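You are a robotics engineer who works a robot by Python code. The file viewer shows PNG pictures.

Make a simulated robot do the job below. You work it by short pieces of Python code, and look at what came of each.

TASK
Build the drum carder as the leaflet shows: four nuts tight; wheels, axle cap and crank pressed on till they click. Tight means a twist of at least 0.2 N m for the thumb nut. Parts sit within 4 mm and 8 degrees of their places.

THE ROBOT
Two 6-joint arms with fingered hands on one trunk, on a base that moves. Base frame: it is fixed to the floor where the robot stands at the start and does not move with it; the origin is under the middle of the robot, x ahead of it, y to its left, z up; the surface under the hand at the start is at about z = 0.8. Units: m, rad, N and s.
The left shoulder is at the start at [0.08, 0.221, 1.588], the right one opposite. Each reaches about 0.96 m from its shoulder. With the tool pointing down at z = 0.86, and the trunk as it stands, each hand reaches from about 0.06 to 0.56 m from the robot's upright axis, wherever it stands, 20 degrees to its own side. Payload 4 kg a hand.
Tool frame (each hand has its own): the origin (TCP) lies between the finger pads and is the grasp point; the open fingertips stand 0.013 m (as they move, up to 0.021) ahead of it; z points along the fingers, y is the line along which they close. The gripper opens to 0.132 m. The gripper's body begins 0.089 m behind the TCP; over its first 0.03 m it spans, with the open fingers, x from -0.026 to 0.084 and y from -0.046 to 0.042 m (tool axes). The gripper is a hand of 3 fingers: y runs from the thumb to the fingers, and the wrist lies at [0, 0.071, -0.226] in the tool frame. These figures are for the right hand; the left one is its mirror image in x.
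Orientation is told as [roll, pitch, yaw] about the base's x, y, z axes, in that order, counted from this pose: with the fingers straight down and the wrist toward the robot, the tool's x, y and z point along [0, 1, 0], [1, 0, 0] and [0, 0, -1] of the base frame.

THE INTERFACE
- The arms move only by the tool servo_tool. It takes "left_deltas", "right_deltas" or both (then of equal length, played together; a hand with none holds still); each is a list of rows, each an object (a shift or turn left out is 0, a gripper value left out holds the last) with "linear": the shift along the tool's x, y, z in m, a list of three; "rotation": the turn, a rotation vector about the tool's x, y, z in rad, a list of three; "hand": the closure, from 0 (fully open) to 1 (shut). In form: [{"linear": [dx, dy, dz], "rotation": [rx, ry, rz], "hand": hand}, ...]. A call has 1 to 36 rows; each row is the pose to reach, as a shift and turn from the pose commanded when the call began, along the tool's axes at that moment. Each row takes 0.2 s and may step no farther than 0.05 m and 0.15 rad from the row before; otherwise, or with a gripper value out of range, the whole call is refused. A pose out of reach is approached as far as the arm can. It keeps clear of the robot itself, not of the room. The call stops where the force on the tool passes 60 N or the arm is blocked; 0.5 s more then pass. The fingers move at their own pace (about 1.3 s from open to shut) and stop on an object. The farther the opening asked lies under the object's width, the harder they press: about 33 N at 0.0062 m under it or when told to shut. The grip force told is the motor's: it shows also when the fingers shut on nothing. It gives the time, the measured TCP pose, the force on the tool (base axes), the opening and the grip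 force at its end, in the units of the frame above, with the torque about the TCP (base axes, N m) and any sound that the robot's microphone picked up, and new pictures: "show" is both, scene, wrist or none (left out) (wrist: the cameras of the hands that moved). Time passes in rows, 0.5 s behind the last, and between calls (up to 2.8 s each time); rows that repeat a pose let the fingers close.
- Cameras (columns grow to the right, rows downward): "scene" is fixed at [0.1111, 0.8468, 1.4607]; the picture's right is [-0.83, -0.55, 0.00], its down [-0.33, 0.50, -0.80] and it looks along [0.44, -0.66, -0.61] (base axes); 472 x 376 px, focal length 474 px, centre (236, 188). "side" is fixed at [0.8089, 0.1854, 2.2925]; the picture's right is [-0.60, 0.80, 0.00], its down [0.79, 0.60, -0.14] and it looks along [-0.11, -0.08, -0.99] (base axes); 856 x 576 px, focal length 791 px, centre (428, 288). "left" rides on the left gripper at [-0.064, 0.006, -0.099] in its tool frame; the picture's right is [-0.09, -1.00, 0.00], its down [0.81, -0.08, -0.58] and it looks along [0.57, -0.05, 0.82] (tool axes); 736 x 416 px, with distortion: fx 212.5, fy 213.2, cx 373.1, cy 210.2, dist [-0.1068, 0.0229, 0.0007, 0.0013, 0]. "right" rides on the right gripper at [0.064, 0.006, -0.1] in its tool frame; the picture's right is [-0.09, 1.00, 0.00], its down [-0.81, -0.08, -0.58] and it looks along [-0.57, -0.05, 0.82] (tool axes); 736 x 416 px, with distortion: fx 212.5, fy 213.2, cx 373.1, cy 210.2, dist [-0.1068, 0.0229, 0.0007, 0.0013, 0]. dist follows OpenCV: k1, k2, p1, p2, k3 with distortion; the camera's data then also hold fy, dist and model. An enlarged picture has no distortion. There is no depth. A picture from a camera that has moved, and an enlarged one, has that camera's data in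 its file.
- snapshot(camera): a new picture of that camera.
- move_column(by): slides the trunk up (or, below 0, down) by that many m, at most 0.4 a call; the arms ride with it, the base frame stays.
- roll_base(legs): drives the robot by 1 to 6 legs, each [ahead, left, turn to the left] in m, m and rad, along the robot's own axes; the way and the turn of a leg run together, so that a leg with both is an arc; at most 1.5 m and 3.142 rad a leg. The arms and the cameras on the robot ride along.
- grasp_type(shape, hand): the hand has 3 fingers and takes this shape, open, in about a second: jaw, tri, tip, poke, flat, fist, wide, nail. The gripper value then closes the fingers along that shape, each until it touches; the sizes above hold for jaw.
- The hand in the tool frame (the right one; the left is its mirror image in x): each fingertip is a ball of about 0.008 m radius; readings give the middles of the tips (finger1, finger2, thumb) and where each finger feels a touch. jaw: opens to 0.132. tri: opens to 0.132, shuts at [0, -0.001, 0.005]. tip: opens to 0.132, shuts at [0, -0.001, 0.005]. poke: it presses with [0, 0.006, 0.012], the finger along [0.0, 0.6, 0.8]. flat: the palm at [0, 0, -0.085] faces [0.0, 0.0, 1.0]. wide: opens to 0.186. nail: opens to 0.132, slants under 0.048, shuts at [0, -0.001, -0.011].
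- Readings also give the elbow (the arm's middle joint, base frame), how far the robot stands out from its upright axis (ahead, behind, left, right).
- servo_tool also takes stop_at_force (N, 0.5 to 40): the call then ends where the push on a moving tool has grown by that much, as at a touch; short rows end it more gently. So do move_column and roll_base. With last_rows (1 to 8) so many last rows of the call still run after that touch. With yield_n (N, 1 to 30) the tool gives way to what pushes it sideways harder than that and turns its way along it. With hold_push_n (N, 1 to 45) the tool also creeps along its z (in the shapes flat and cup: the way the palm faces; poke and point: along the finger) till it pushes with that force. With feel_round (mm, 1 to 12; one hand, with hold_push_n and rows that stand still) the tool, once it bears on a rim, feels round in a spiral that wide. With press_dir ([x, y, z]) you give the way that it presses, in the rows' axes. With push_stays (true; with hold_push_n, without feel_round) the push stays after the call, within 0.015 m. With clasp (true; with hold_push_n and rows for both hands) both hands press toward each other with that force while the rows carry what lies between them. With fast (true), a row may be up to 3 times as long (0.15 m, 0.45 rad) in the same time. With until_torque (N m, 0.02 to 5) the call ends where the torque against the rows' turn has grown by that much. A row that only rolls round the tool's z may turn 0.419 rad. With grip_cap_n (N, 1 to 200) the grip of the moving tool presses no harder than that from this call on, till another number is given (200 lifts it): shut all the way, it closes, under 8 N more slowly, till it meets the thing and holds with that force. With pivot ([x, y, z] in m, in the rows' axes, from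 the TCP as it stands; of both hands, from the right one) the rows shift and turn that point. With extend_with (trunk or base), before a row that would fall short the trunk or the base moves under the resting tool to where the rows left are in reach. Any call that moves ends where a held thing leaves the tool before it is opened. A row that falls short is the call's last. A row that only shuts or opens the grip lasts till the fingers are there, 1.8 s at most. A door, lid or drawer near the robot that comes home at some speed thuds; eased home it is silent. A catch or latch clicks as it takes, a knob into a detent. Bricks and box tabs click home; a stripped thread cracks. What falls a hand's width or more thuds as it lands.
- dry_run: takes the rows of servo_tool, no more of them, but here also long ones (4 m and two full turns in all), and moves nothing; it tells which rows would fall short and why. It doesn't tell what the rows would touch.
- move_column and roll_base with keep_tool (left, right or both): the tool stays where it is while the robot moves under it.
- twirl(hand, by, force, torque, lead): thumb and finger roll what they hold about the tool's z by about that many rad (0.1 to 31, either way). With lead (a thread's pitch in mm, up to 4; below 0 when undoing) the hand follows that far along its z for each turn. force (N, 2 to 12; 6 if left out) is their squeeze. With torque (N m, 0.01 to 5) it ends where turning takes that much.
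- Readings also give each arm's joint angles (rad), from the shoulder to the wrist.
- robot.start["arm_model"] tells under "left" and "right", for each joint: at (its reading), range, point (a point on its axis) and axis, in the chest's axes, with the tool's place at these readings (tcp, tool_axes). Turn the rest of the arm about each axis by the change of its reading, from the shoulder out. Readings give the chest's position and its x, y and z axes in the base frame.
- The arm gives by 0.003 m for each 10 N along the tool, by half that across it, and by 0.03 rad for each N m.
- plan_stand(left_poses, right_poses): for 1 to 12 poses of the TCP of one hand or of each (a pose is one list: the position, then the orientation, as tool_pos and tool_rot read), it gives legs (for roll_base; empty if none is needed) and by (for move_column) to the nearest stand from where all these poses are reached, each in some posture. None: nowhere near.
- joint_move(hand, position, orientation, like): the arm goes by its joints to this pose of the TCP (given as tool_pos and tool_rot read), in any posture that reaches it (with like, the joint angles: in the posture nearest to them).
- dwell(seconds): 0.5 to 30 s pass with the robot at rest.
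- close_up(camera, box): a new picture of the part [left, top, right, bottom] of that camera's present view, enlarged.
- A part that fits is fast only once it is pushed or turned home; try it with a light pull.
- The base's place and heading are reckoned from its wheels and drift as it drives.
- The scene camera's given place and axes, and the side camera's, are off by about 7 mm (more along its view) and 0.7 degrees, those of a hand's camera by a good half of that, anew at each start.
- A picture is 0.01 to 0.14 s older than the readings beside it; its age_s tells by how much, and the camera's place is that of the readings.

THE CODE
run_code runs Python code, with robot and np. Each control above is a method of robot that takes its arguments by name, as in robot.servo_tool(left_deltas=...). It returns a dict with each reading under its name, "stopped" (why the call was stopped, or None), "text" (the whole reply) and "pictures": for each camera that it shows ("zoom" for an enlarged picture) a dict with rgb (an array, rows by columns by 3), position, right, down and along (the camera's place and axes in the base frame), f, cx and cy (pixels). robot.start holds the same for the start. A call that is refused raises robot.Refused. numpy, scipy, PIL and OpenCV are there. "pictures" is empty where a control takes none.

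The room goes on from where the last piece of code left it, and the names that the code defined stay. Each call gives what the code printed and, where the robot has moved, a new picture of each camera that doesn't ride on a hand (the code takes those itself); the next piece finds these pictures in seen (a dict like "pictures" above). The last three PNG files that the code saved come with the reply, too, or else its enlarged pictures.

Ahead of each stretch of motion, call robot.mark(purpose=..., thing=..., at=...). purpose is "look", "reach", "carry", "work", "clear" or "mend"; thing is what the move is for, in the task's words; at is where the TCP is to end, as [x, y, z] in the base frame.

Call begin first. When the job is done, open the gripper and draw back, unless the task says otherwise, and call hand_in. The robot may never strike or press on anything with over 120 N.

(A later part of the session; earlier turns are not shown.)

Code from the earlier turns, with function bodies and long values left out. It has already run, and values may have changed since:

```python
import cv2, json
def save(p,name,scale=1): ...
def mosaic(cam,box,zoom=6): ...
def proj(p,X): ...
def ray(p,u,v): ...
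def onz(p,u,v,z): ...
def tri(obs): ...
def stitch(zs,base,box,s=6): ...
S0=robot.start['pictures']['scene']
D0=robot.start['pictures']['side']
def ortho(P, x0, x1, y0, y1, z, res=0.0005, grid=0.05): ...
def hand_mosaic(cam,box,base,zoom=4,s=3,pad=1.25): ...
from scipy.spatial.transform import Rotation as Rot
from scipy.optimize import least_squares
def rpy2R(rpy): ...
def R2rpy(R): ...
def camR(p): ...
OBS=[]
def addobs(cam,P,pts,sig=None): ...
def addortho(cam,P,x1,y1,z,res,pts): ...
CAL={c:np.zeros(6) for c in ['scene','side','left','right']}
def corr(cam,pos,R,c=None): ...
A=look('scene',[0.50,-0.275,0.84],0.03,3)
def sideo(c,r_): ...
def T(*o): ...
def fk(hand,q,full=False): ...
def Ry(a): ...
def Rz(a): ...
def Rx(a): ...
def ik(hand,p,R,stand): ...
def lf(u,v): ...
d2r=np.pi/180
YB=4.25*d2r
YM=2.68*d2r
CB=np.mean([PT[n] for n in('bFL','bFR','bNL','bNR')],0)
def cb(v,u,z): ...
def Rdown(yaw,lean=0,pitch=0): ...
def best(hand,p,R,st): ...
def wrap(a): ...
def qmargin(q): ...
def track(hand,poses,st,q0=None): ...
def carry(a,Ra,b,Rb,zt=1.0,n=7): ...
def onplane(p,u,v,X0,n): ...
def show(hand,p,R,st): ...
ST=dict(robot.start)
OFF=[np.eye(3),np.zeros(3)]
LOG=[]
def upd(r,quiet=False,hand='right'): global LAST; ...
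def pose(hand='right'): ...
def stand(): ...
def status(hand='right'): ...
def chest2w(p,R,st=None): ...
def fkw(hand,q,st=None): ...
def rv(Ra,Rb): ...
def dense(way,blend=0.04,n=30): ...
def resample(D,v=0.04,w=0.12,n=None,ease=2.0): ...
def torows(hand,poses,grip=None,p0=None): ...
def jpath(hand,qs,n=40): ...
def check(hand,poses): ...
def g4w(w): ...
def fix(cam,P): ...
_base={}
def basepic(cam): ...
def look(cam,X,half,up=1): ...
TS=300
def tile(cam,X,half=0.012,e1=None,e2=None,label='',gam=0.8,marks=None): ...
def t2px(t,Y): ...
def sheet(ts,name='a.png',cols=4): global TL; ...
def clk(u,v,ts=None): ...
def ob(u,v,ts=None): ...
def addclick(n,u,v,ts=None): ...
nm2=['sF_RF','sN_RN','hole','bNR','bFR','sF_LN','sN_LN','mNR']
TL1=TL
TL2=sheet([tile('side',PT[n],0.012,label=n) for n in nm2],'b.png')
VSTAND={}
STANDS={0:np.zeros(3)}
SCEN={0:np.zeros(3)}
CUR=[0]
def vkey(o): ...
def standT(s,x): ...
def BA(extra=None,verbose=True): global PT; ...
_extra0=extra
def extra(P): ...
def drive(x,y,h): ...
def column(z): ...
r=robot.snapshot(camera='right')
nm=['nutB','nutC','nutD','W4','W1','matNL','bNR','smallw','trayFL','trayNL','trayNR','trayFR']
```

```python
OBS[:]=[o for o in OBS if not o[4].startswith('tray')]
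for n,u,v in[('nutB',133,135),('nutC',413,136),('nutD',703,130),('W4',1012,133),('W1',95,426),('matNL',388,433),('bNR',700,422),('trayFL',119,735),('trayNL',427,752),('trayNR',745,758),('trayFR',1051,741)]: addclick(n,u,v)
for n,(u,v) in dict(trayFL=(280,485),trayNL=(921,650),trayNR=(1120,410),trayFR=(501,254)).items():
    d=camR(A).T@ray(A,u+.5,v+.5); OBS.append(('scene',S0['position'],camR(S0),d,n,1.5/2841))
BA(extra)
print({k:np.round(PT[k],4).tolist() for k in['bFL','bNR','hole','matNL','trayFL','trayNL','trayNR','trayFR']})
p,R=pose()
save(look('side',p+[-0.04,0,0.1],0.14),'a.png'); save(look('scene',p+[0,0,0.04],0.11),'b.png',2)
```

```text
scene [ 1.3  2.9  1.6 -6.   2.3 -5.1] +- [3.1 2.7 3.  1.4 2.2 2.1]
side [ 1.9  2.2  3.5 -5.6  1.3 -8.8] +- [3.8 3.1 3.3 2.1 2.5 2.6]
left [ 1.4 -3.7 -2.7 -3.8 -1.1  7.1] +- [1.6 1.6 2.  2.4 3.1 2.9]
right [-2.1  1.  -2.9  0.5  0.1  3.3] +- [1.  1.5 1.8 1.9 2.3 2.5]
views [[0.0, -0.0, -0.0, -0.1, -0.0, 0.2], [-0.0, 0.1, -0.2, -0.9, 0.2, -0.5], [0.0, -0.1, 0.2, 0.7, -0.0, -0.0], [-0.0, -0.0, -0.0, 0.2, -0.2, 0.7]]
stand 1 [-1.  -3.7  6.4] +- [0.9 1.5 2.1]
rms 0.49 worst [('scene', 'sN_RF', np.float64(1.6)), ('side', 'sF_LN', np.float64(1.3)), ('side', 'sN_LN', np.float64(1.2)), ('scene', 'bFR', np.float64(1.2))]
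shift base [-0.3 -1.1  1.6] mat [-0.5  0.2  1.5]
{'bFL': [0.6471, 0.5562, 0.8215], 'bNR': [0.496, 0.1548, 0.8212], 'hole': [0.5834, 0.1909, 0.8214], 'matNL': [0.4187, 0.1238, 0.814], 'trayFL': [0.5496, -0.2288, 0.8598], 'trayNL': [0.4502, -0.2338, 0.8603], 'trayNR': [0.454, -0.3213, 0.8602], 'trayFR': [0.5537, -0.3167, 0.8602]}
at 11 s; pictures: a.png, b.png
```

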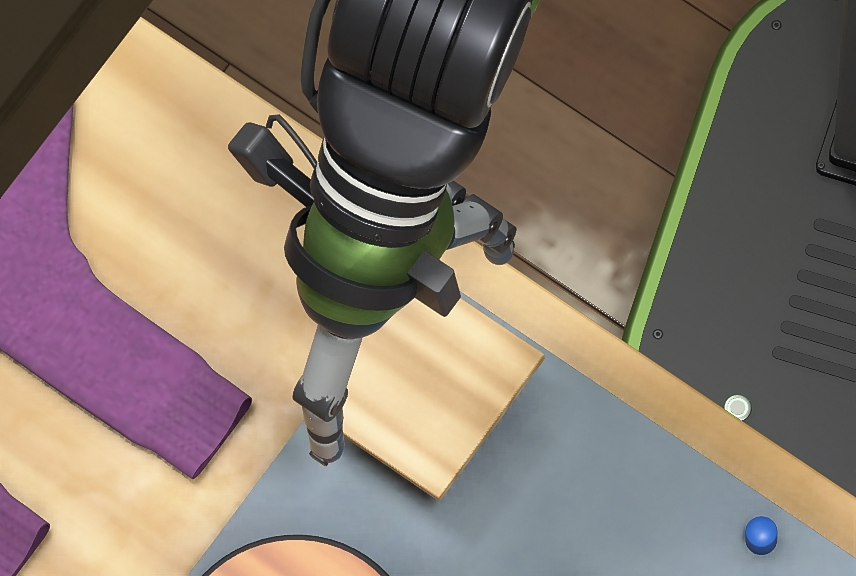

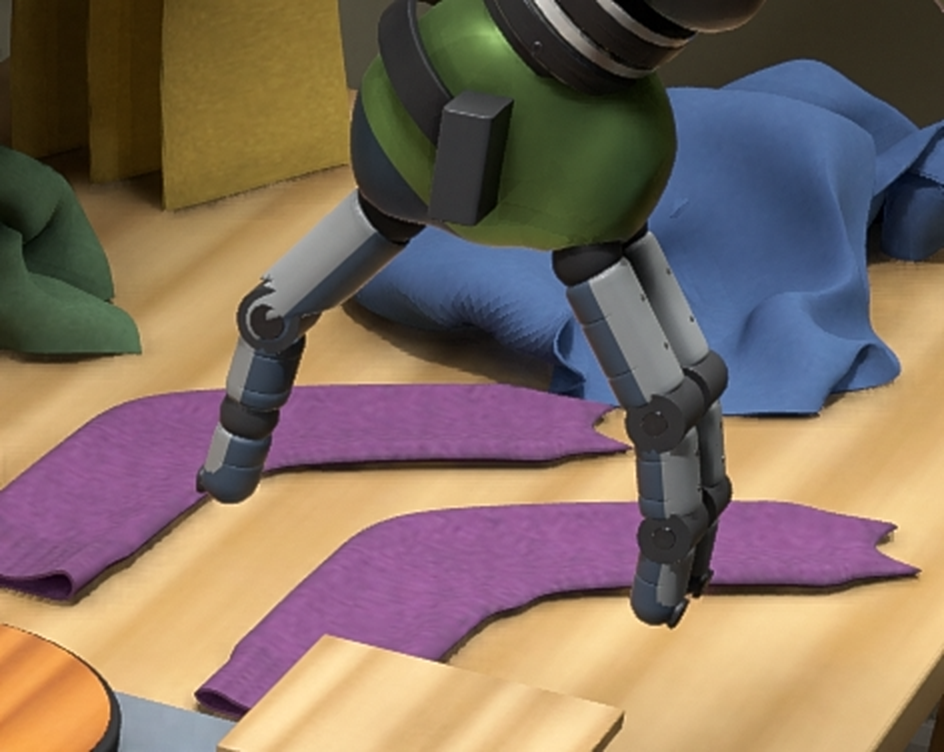

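```python
def go(way,grip=None,v=0.04,w=0.12,blend=0.04,hand='right',n=None,extra_rows=0,quiet=False,ease=2.0,dry=False,**kw):
    poses=resample(dense([pose(hand)]+way,blend),v,w,n,ease); poses+= [poses[-1]]*extra_rows
    if callable(grip): grip=[grip(i,len(poses)) for i in range(len(poses))]
    rows=torows(hand,poses,grip)
    if len(rows)>6 or dry:
        check(hand,poses); d=robot.dry_run(**{hand+'_deltas':rows})['text'].split('\n')[0]
        if dry or not d.startswith('every row'): 
            print(len(rows),'rows:',d)
            if dry: return
            raise RuntimeError('dry run')
    return upd(robot.servo_tool(**{hand+'_deltas':rows},**kw),quiet,hand)
def grip(g,hand='right',rows=1,**kw):
    r=upd(robot.servo_tool(**{hand+'_deltas':[{'hand':float(g)}]*rows},**kw),False,hand); print('   tips',ST[hand+'_fingertips']); return r
def frames():
    global CB,YB
    b=np.array([PT[n] for n in('bFL','bFR','bNL','bNR')]); CB=b.mean(0)
    e=(b[0]-b[1])+(b[2]-b[3]); YB=np.arctan2(-e[0],e[1]); print('base',np.round(CB,4),YB/d2r)
frames()
TRAY=np.mean([PT[n] for n in('trayFL','trayNL','trayNR','trayFR')],0); RT=Rdown(np.pi+YM)
robot.mark(purpose='reach',thing='feed tray',at=[*TRAY[:2],TRAY[2]-0.002])
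go([(TRAY+[0,0,0.03],RT),(TRAY+[0,0,-0.002],RT)],v=0.025)
grip(1.0,grip_cap_n=20)
print(LAST['text'])
p,R=pose(); save(look('scene',p+[0,0,0.0],0.06),'b.png',2)
```

```text
base [0.5715 0.3556 0.8214] 4.17171578056305
t 12.6 stopped None | pos [ 0.5024 -0.2745  0.8582] rpy [-6.0000e-02 -6.0000e-02 -1.7708e+02] F [-0.2, -0.6, -0.7] T [-0.01, -0.04, -0.02] w 0.1213 gf 0.0 q [-0.033, -0.354, 0.0, 2.176, -0.232, -1.161, -2.786]
   > right joints allow a turn about the tool's z of: [1.396, -0.175]
t 14.4 stopped None | pos [ 0.5028 -0.2745  0.8578] rpy [-6.0000e-02  6.0000e-02 -1.7708e+02] F [2.2, 0.2, -0.4] T [-0.03, -0.01, -0.01] w 0.0924 gf 19.5 q [-0.033, -0.354, 0.0, 2.175, -0.232, -1.159, -2.786]
   > right_touch: [[0.0116, 0.0509, -0.0008], [-0.012, 0.0507, -0.0009], [-0.0007, -0.0488, -0.0007]]
   > right joints allow a turn about the tool's z of: [1.396, -0.175]
   tips [[0.0119, 0.0545, 0.005], [-0.0124, 0.0533, 0.0059], [-0.0001, -0.054, 0.004]]
time_s: 14.4
left_tool_pos: [0.108, 0.0747, 0.7158]
left_tool_rot: [-0.002, -0.303, 0.496]
left_force: [0.2, 0.7, -0.4]
left_mean force: [-0.2, 0.09, -0.08]
left_torque: [-0.05, 0.0, 0.0]
left_grip_width: 0.132
left_gripper_force: 0.0
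left_shape: jaw
left_fingertips: [[-0.0119, 0.0741, 0.0054], [0.0122, 0.0745, 0.0059], [0.0, -0.0749, 0.0045]]
left_joint angles: [0.138, -0.803, 0.0, 2.0, 0.007, -1.592, 0.009]
left_elbow: [-0.1612, -0.067, 1.1122]
right_tool_pos: [0.5032, -0.2737, 0.8578]
right_tool_rot: [-0.001, 0.001, -3.097]
right_force: [2.2, 0.2, -0.4]
right_mean force: [0.26, -0.21, -0.33]
right_torque: [-0.03, -0.01, -0.01]
right_grip_width: 0.0924
right_gripper_force: 19.5
right_shape: jaw
right_fingertips: [[0.0119, 0.0545, 0.005], [-0.0124, 0.0533, 0.0059], [-0.0001, -0.054, 0.004]]
right_touch: [[0.0116, 0.0509, -0.0008], [-0.012, 0.0507, -0.0009], [-0.0007, -0.0488, -0.0007]]
right_joint angles: [-0.033, -0.354, 0.0, 2.175, -0.232, -1.159, -2.786]
right_elbow: [0.1149, -0.4007, 1.0351]
right joints allow a turn about the tool's z of: [1.396, -0.175]
trunk travel left (down, up): [-0.652, 0.188]
robot x, y, heading: [0.0541, -0.1863, 0.345]
stands out: [0.471, 0.29, 0.301, 0.32]
chest position: [0.0526, -0.1887, 1.3998]
chest axes: [[0.9407, 0.3392, -0.0003], [-0.3392, 0.9407, 0.0002], [0.0003, 0.0, 1.0]]
at 14 s; pictures: scene, side, b.png
```

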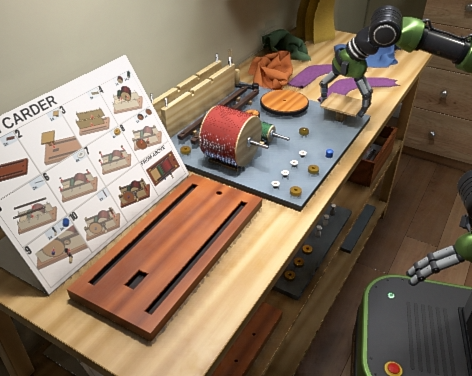

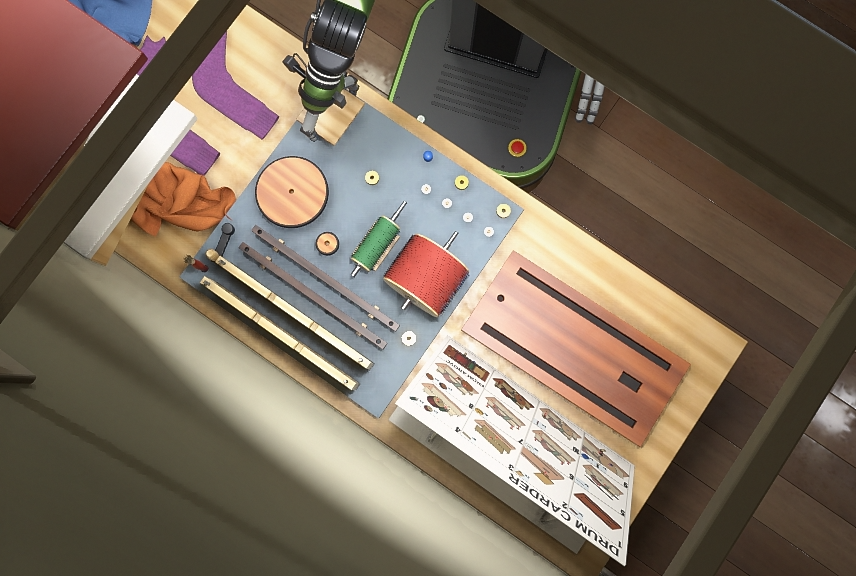

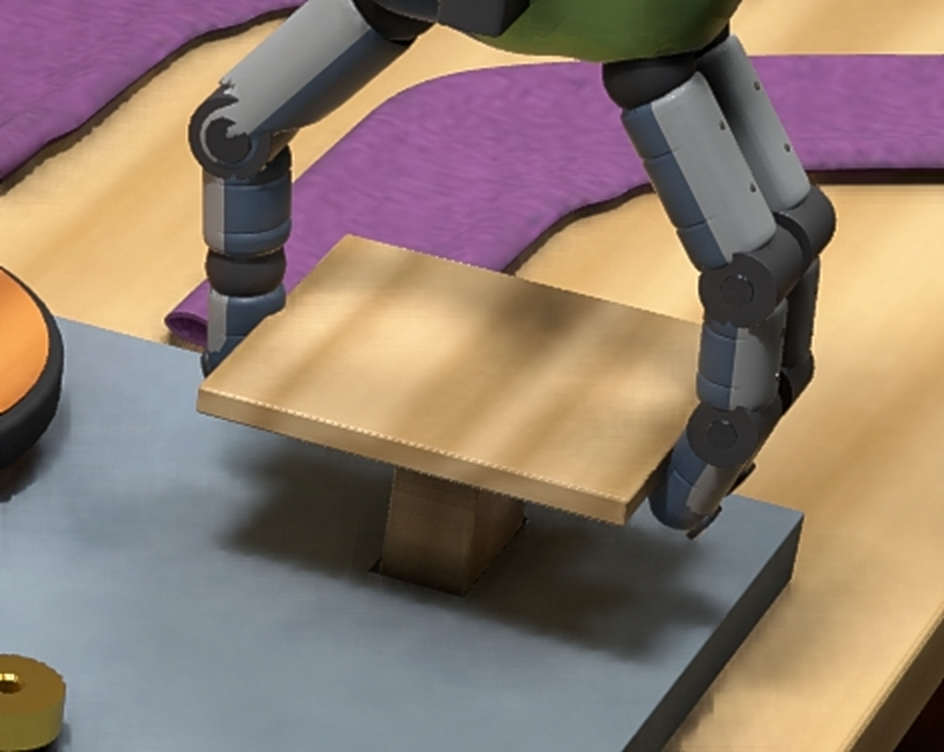

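```python
def circ(X,r,n,k=32):
    n=np.array(n,float); n/=np.linalg.norm(n); a=np.cross(n,[0.3,0.5,0.81]); a/=np.linalg.norm(a); b=np.cross(n,a)
    return [np.array(X)+r*(np.cos(t)*a+np.sin(t)*b) for t in np.linspace(0,2*np.pi,k+1)]
def draw(Z,lines,col=(0,255,255)):
    im=Z['rgb'].copy()
    for M in lines:
        uv=proj(Z,np.array(M))-.5
        cv2.polylines(im,[np.int32(np.round(uv*16))],False,col,1,cv2.LINE_AA,4)
    Q=dict(Z); Q['rgb']=im; return Q
def tipsw(hand='right'):
    p,R=pose(hand); return [p+R@np.array(t) for t in ST[hand+'_fingertips']]
def tipmarks(Z,hand='right'): return [circ(t,0.008,t-Z['position']) for t in tipsw(hand)]
p,R=pose()
Z=look('scene',p,0.04,2.5); save(draw(Z,tipmarks(Z)),'a.png')
Z=look('right',p,0.2,1.7); save(draw(Z,tipmarks(Z)+[[PT[n] for n in('trayFL','trayNL','trayNR','trayFR','trayFL')]]),'b.png')
```

```text
at 14 s; pictures: a.png, b.png
```

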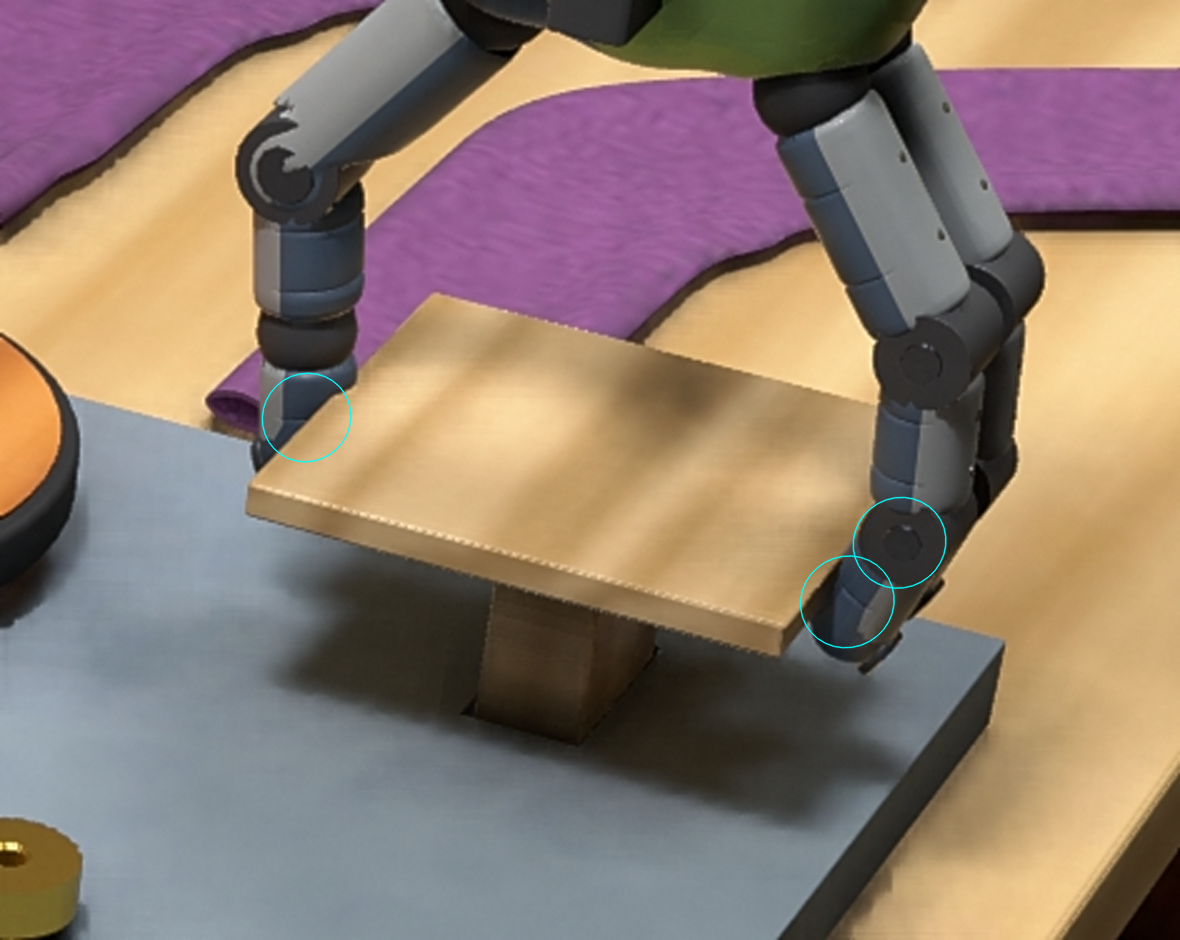

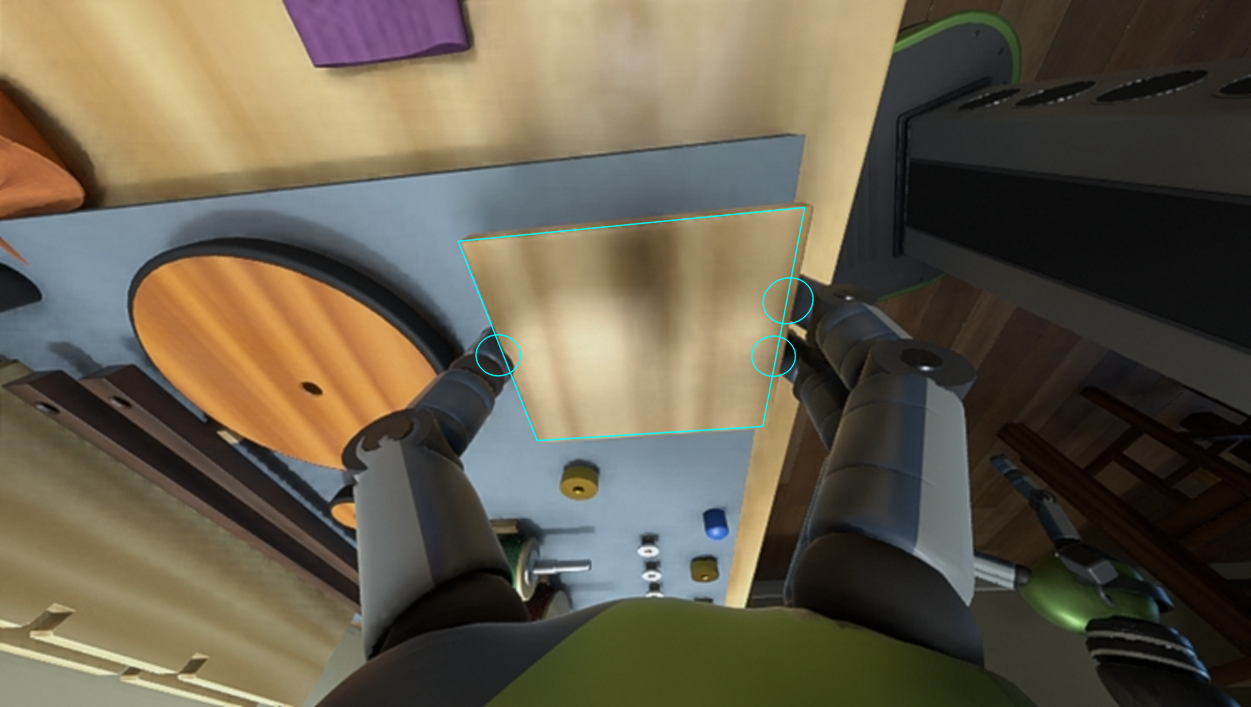

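```python
_extra1=extra
def extra(P):
    return _extra1(P)+[(np.mean([P[n][2] for n in('trayFL','trayNL','trayNR','trayFR')])-0.8638)/0.0006]
BA(extra); frames()
Q_ST=(0.088,0.13,20*d2r,1.40)
MORT=np.mean([PT[n] for n in('mFL','mFR','mNL','mNR')],0); print('mortise',MORT)
def predrive(p,R,st2):
    s=stand(); Rb=Rz(s[2]-st2[2]); return Rb@(np.array(p)-[st2[0],st2[1],0])+[s[0],s[1],0],Rb@R
p,R=pose(); RB=Rdown(np.pi+YB)
tgt=predrive([*MORT[:2],0.965],RB,Q_ST); print(tgt[0])
robot.mark(purpose='carry',thing='feed tray',at=[*MORT[:2],0.868])
go([(p+[0,0,0.02],R),(p+[-0.0,0.02,0.10],R),([0.51,-0.05,0.975],R),tgt],blend=[0.005,0.05,0.08])
drive(*Q_ST[:3])
nm=['hole','bNR','bFR','sN_RN','sF_RF','mNL','mFL','bNL','bFL','sN_LN','sF_LF','mNR']
r=robot.snapshot(camera='right'); save(r['pictures']['right'],'b.png',1.3)
sheet([tile('right',PT[n],0.015,label=n) for n in nm]);
```

```text
scene [ 1.7  0.1  2.1 -5.8  2.4 -5.2] +- [3.1 1.8 3.  1.4 2.2 2.1]
side [ 2.   1.5  3.  -5.4  1.  -8.9] +- [3.8 3.1 3.3 2.1 2.5 2.6]
left [ 0.5 -2.9 -5.3 -3.9 -1.   7.1] +- [1.5 1.5 1.  2.4 3.1 2.9]
right [-2.4  2.7 -5.1  0.4  0.3  3.3] +- [0.9 0.9 0.9 1.9 2.3 2.5]
views [[0.0, -0.0, -0.0, -0.1, -0.0, 0.2], [-0.0, 0.1, -0.1, -0.8, 0.2, -0.5], [0.0, -0.1, 0.1, 0.6, -0.0, -0.0], [-0.0, -0.0, -0.0, 0.2, -0.2, 0.7]]
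stand 1 [-1.2 -3.4  6.3] +- [0.9 1.5 2.1]
rms 0.49 worst [('scene', 'sN_RF', np.float64(1.6)), ('side', 'sF_LN', np.float64(1.3)), ('scene', 'bFR', np.float64(1.2)), ('side', 'sN_LN', np.float64(1.2))]
shift base [-0.2 -0.8  3.4] mat [-0.3  0.   3.4]
base [0.5714 0.3544 0.8248] 4.1779827657014454
mortise [0.56286142 0.47158562 0.82484945]
[0.52700527 0.15298213 0.965     ]
  IK: lim margin 0.20, maxstep 0.15, end q [-0.76  0.59  0.    1.32 -0.59 -1.52 -2.19] min|q6| 1.19
t 18.5 stopped None | pos [0.5277 0.1537 0.9636] rpy [ 1.1000e-01 -1.1000e-01 -1.7628e+02] F [-0.3, -0.4, -0.8] T [0.01, -0.03, -0.02] w 0.0815 gf 20.1 q [-0.763, 0.597, 0.0, 1.312, -0.592, -1.524, -2.183]
   > right_touch: [[0.0121, 0.0537, -0.0182], [-0.0114, 0.0537, -0.0201], [0.0, -0.0455, -0.0043]]
   > right joints allow a turn about the tool's z of: [0.873, -0.698]
t 21.2 stopped None | pos [0.5611 0.4696 0.9624] rpy [ 1.1000e-01 -1.1000e-01 -1.7622e+02] F [0.2, 0.1, -1.7] T [0.01, 0.06, -0.01] w 0.0815 gf 19.7 q [-0.761, 0.595, 0.0, 1.316, -0.592, -1.525, -2.185]
   > right_touch: [[0.0112, 0.0531, -0.0189], [-0.0104, 0.0528, -0.019], [0.0002, -0.0466, -0.0037]]
stand [0.0867 0.1213 0.3543 1.4002]
at 21 s; pictures: scene, side, b.png, a.png
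```

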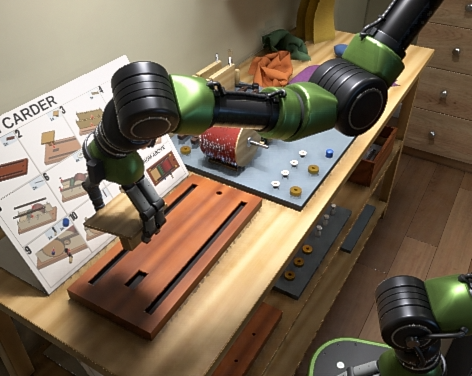

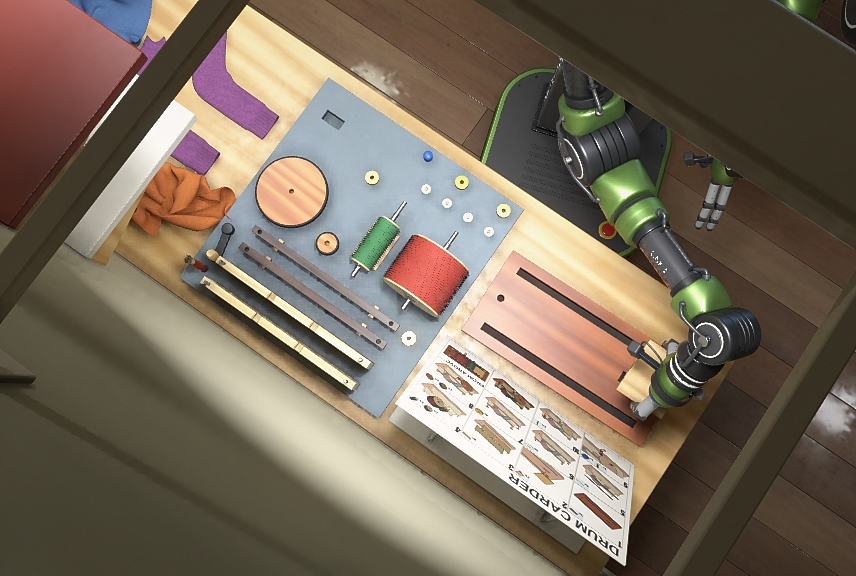

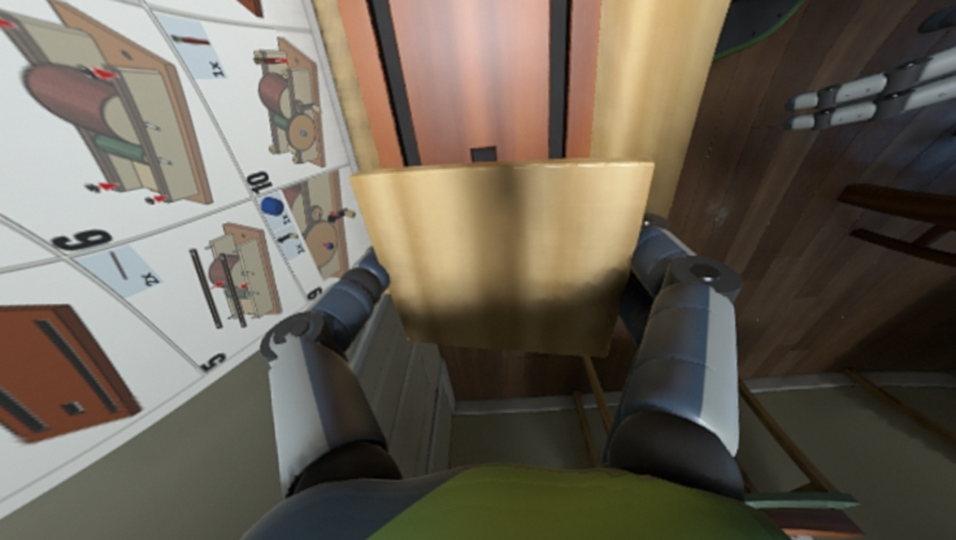

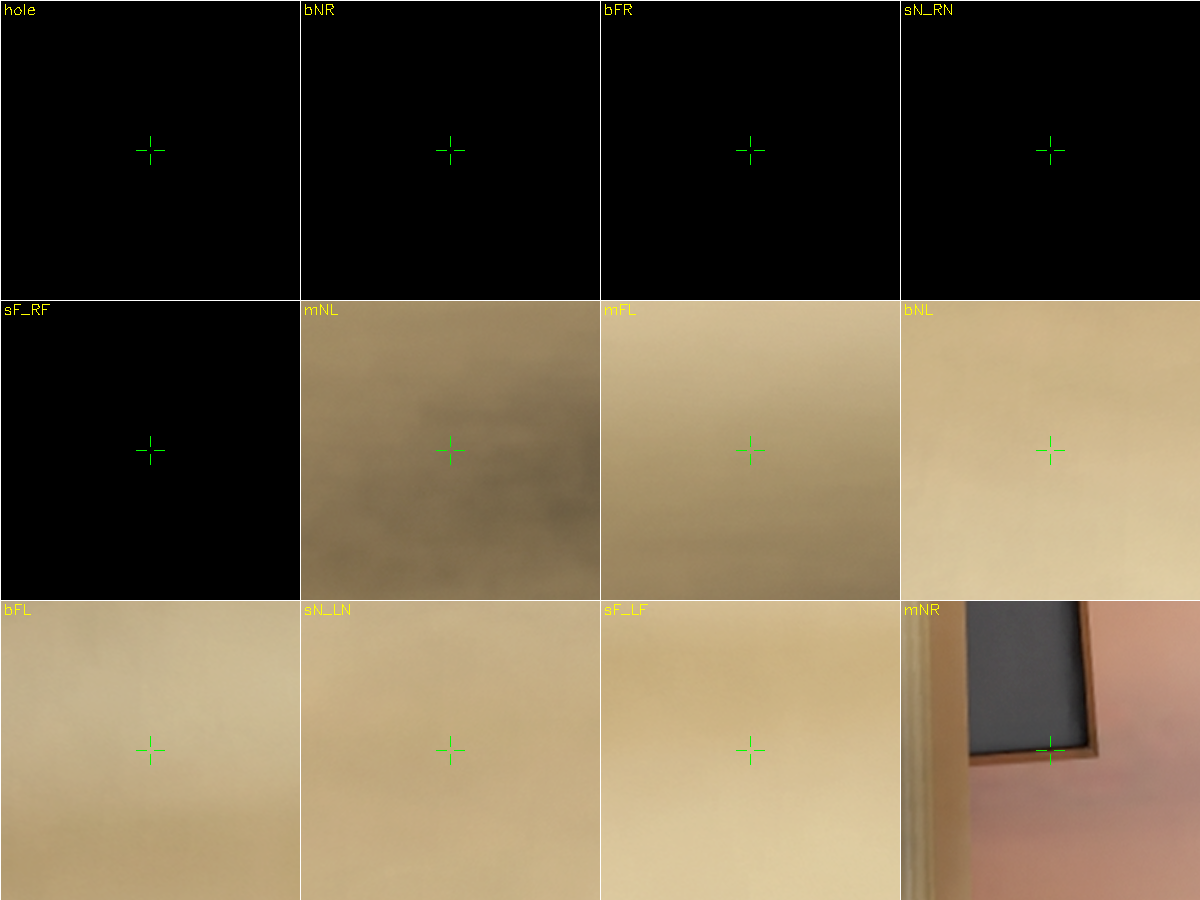

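```python
p,R=pose()
ZA=look('scene',p+[0,0,-0.005],0.06,3); save(ZA,'a.png')
ZB=look('right',p+[0,0,0.01],0.075,2); save(ZB,'b.png')
ZC=look('side',p+[0,0,0.01],0.06,1.5); save(ZC,'c.png')
```

```text
at 21 s; pictures: a.png, b.png, c.png
```

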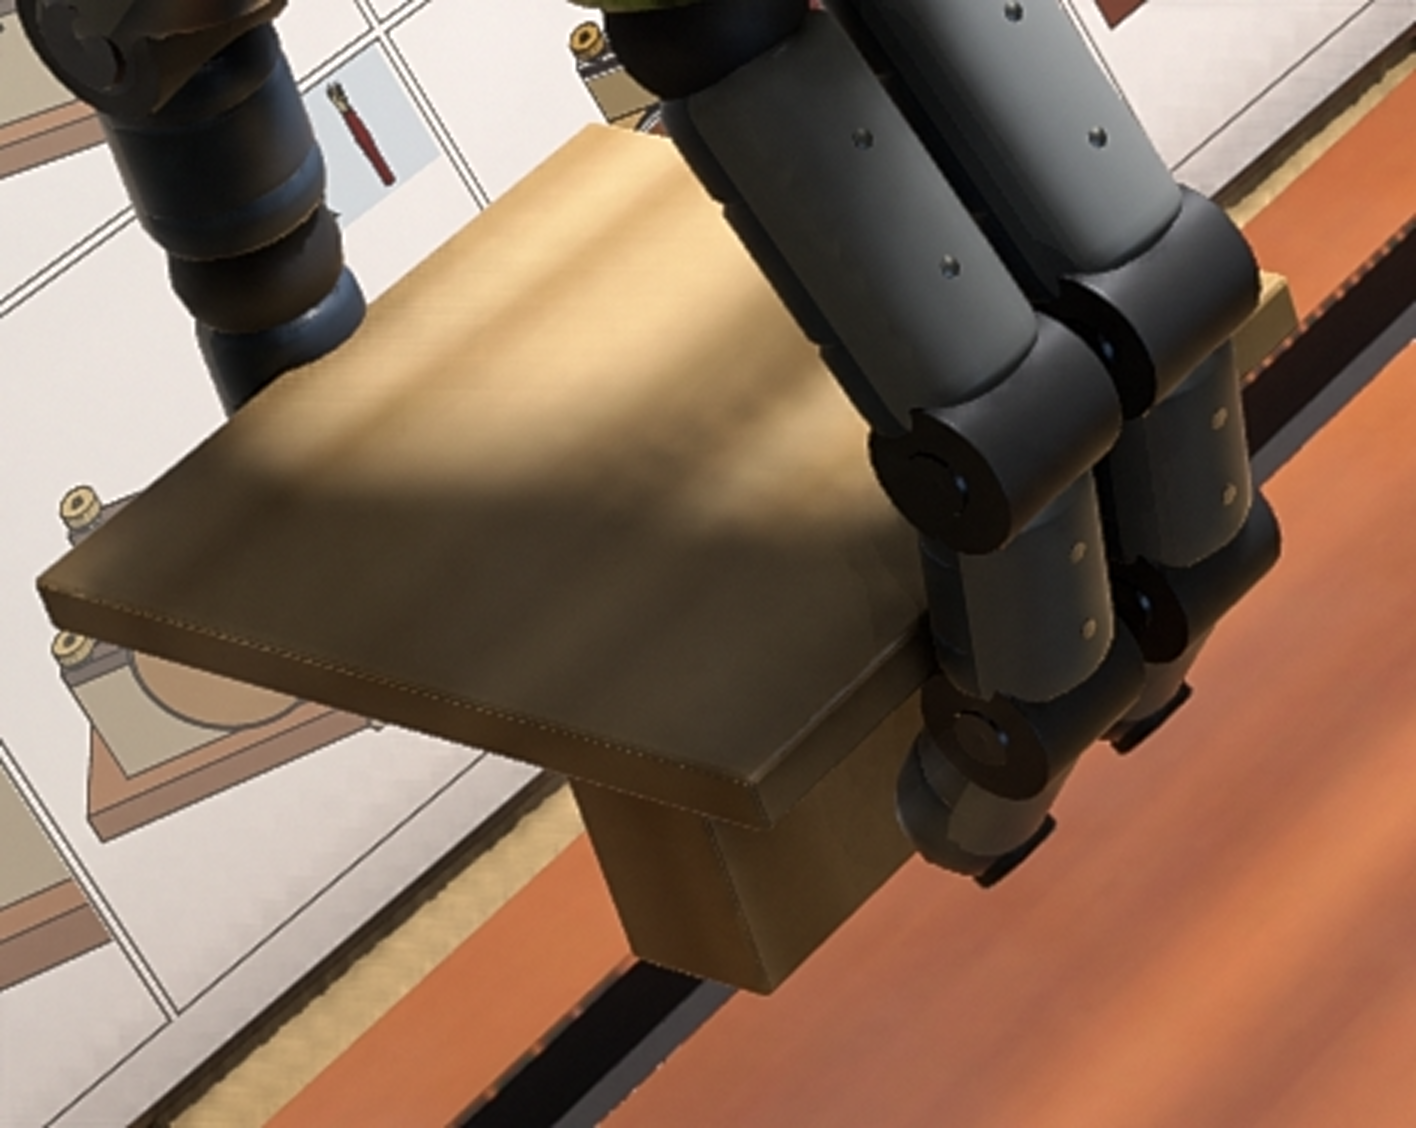

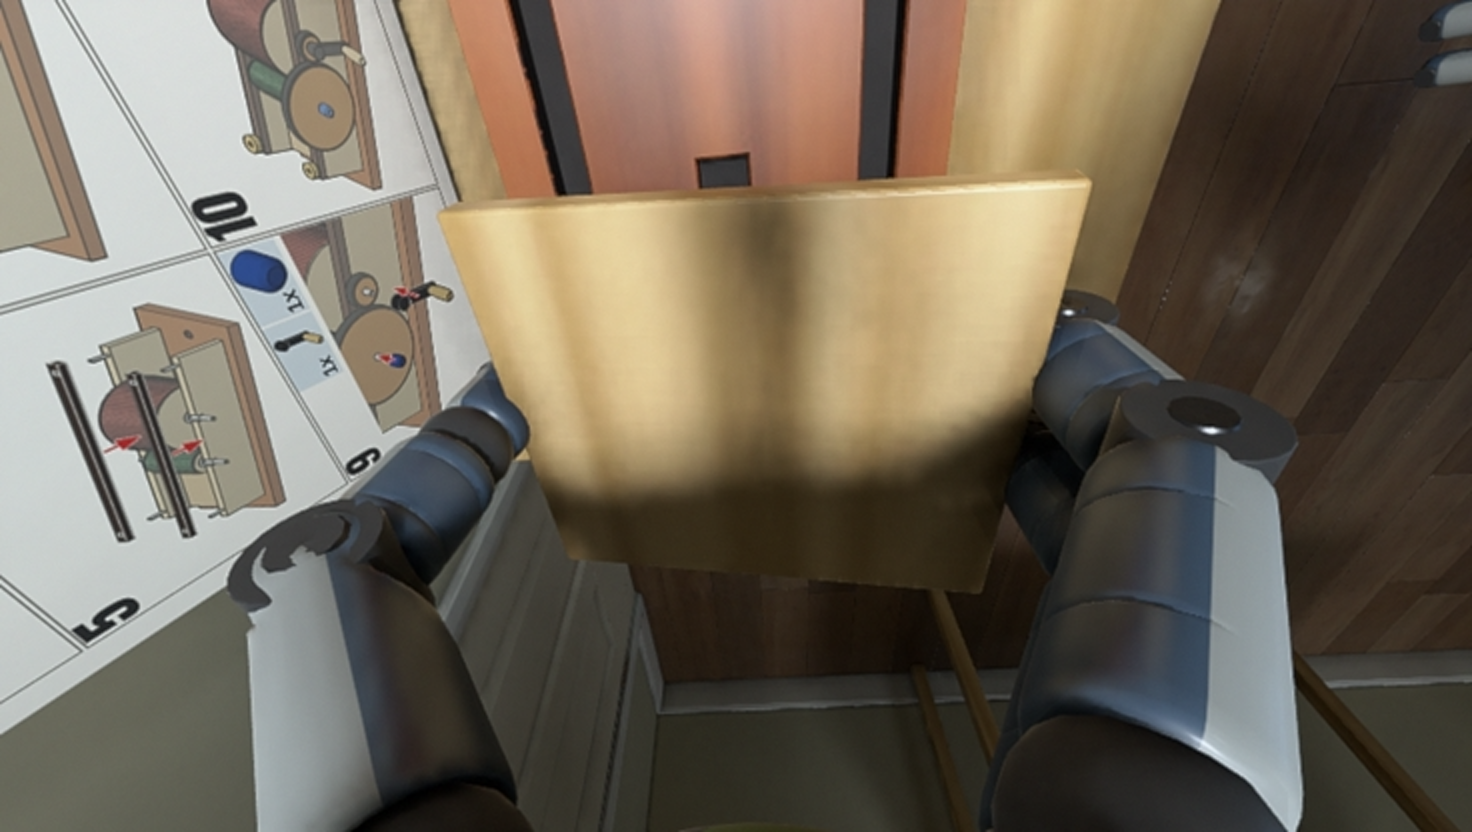

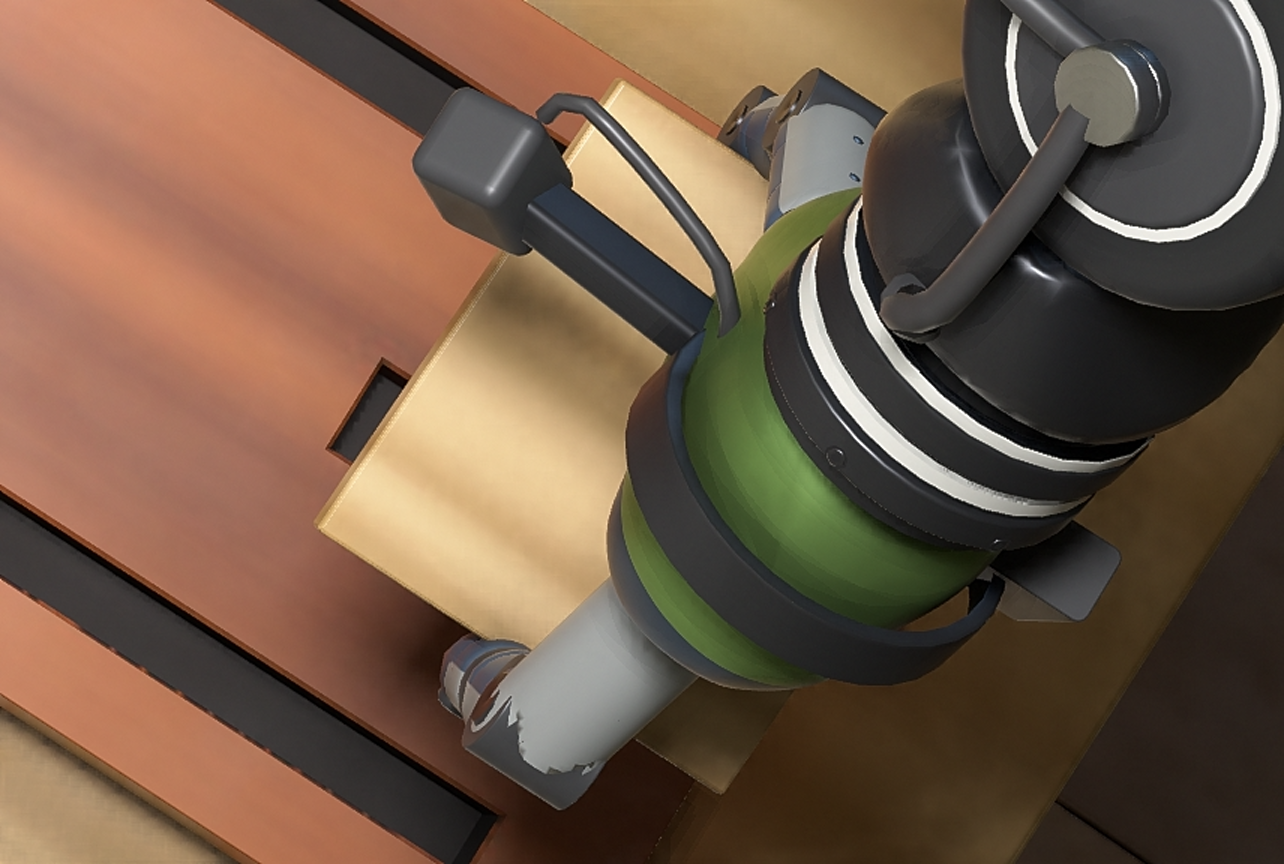

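```python
def addZ(Z,pts,sg=1.5):
    f=Z['f']*( {'scene':472,'side':856}.get(Z['cam'],736)/Z['rgb'].shape[1])
    for n,(u,v) in pts.items():
        d=camR(Z).T@ray(Z,u+.5,v+.5); OBS.append((Z['cam'],Z['raw'][0],Z['raw'][1],d,n,sg/f))
def refix(Z):
    Q=dict(Z); Q['position']=Z['raw'][0]; Q['right'],Q['down'],Q['along']=Z['raw'][1].T; return fix(Z['cam'],Q)
addZ(ZA,dict(t2FL=(38,577),t2NL=(757,783),t2FR=(593,123),t2NR=(1284,277)))
addZ(ZC,dict(t2NR=(621,80),t2FR=(318,524),t2FL=(724,793)))
addZ(ZB,dict(t2FR=(441,215),t2NR=(1089,183),t2NL=(983,592),t2FL=(570,557),mFR=(695,157),mNR=(750,152)))
addclick('mNR',1099,757)
BA(extra); frames()
def kabsch(M,X):
    M=np.array(M);X=np.array(X); a=M.mean(0);b=X.mean(0); U,_,Vt=np.linalg.svd((X-b).T@(M-a)); R=U@np.diag([1,1,np.linalg.det(U@Vt)])@Vt
    t=b-R@a; return t,R,np.linalg.norm(M@R.T+t-X,axis=1)
TM=[[.0498,.0439,0],[-.0498,.0439,0],[-.0498,-.0439,0],[.0498,-.0439,0]]
tt,tR,e=kabsch(TM,[PT['t2'+n] for n in('FL','NL','NR','FR')]); print(tt,Rot.from_matrix(tR).as_euler('xyz',degrees=True),e)
ZA=refix(ZA)
for u,v in[(635,957),(769,996)]: print(np.round(tR.T@(onplane(ZA,u,v,tt+tR@[0,0.02,0],tR[:,1])-tt),4))
status()
```

```text
scene [ 1.7  0.7  1.7 -5.4  2.3 -5.3] +- [3.  1.5 2.9 1.2 2.1 2. ]
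side [ 2.   2.7  2.7 -4.6  1.  -8.9] +- [3.3 2.6 3.2 1.7 2.2 2.5]
left [ 0.4 -2.8 -5.1 -3.7 -0.9  7.1] +- [1.5 1.5 1.  2.4 3.  2.9]
right [-2.1  2.9 -5.3  0.7 -0.1  2.8] +- [0.9 0.8 0.9 1.5 2.3 2.4]
views [[-0.0, 0.1, -0.1, -0.7, 0.3, -0.4], [0.0, -0.1, 0.2, 0.8, -0.0, -0.0], [0.0, 0.1, -0.1, -0.2, -0.1, -0.1], [-0.0, -0.0, -0.0, 0.1, -0.2, 0.7]]
stand 2 [-1.  -0.2 10.3] +- [2.8 3.4 6. ]
rms 0.49 worst [('scene', 'sN_RF', np.float64(1.7)), ('side', 'sF_LN', np.float64(1.3)), ('side', 'sN_LN', np.float64(1.2)), ('right', 'hub', np.float64(1.2))]
shift base [ 0.   0.1 -0.2] mat [ 0.1 -0.   0.1]
base [0.5714 0.3546 0.8246] 4.181440411056544
[0.55951046 0.47312974 0.97923248] [-0.52377784 10.16359229  3.98432265] [0.00043112 0.00039183 0.00088851 0.00061368]
[ 0.0092  0.02   -0.0587]
[-0.0101  0.02   -0.0585]
t 21.2 stopped None | pos [0.5618 0.4744 0.9624] rpy [ 1.1000e-01 -1.1000e-01 -1.7599e+02] F [0.2, 0.1, -1.7] T [0.01, 0.06, -0.01] w 0.0815 gf 19.7 q [-0.761, 0.595, 0.0, 1.316, -0.592, -1.525, -2.185]
   > right_touch: [[0.0112, 0.0531, -0.0189], [-0.0104, 0.0528, -0.019], [0.0002, -0.0466, -0.0037]]
at 21 s; pictures: none, as the robot has not moved
```

```python
def inhand(t,Rp,hand='right'):
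    p,R=pose(hand); return R.T@(t-p),R.T@Rp
def handfor(t,Rp,ih):
    R=Rp@ih[1].T; return np.array(t)-R@ih[0],R
IH=inhand(tt+tR@[0,0,-0.0586],tR)
MORT=np.mean([PT[n] for n in('mFL','mFR','mNL','mNR')],0); print(MORT)
a=handfor(MORT+[0,0,0.03],Rz(YB),IH); b=handfor(MORT+[0,0,0.005],Rz(YB),IH)
go([a,b],v=0.025,w=0.06)
p,R=pose(); tb=p+R@IH[0]; tR2=R@IH[1]; print(tb-MORT,Rot.from_matrix(tR2).as_euler('xyz',degrees=True))
def rect(c,Rp,a,b,z=0): return [c+Rp@[x*a,y*b,z] for x,y in[(1,1),(-1,1),(-1,-1),(1,-1),(1,1)]]
Z=look('scene',tb+[0,0,0.025],0.06,3); ZA=Z
save(draw(Z,[rect(tb,tR2,.010,.020),rect(tb,tR2,.0498,.0439,.0586),[PT[n] for n in('mFL','mNL','mNR','mFR','mFL')]]),'a.png')
```

```text
[0.56284015 0.47177676 0.82457372]
  IK: lim margin 0.50, maxstep 0.06, end q [-0.81  0.52  0.    1.13 -0.8  -1.26 -1.94] min|q6| 1.26
t 23.0 stopped None | pos [0.5689 0.4698 0.8732] rpy [  -0.4    10.03 -175.54] F [-1.0, -0.4, -1.6] T [0.03, 0.0, 0.0] w 0.0815 gf 20.1 q [-0.808, 0.501, 0.0, 1.162, -0.787, -1.265, -1.962]
   > right_touch: [[0.0115, 0.0531, -0.0198], [-0.012, 0.0532, -0.0193], [0.0003, -0.0463, -0.0042]]
   > right joints allow a turn about the tool's z of: [1.571, -0.873]
[ 0.00090232 -0.0036844   0.00617339] [-0.0122249   0.02202792  4.5330023 ]
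at 23 s; pictures: scene, side, a.png
```

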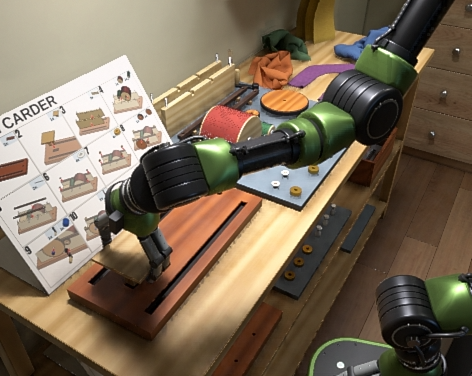

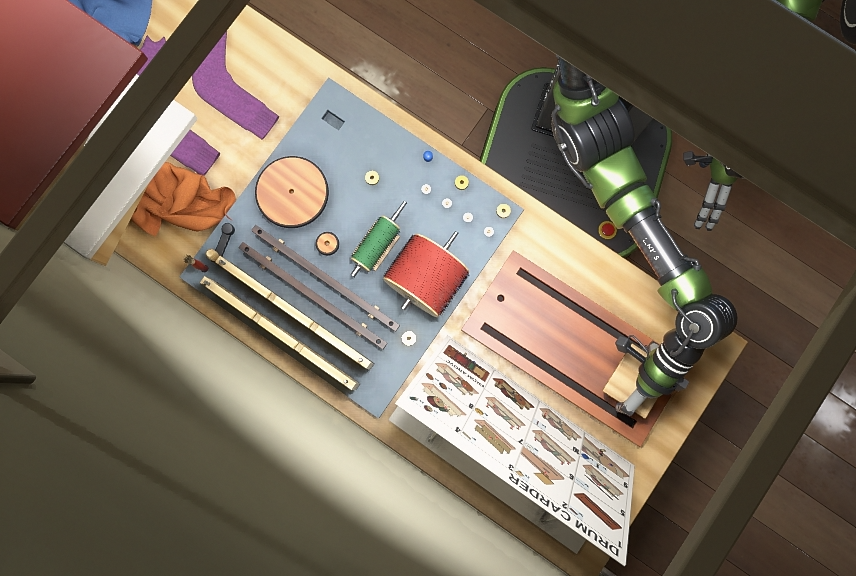

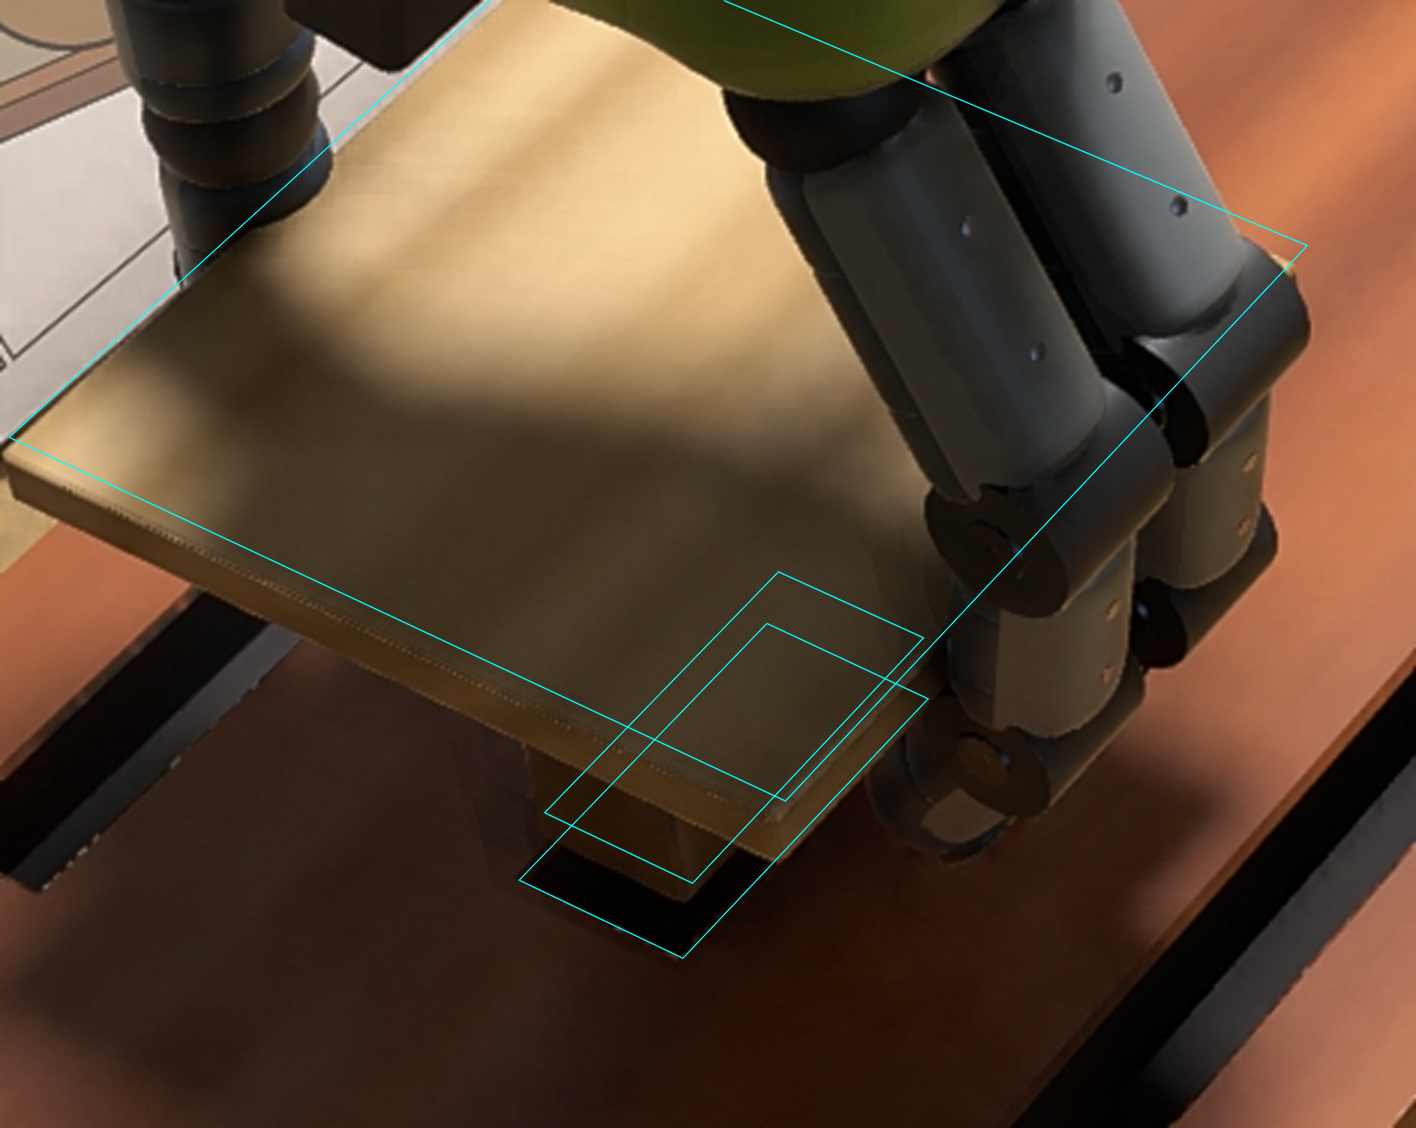

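```python
r=robot.snapshot(camera='right'); print(r.keys()); print(r['text'][:300]); print(LAST['right_tool_pos'],r['pictures']['right']['position'])
top=tb+tR2@[0,0,0.0586]; cs=rect(top,tR2,.0498,.0439)
ts=[tile('scene',cs[0],0.008,label='FL'),tile('scene',cs[1],0.008,label='NL'),tile('scene',tb+tR2@[-.01,.02,0],0.008,label='tenNL',gam=0.5),tile('scene',tb+tR2@[.01,.02,0],0.008,label='tenFL',gam=0.5)]
ts+=[tile('side',cs[i],0.008,label=n) for i,n in enumerate(['FL','NL','NR','FR'])]
ts+=[tile('right',cs[i],0.008,label=n) for i,n in enumerate(['FL','NL','NR','FR'])]
sheet(ts);
```

```text
dict_keys(['stopped', 'text', 'taken', 'pictures'])
taken
[0.5735, 0.465, 0.8732] [0.5529 0.3975 0.9701]
at 23 s; pictures: a.png
```

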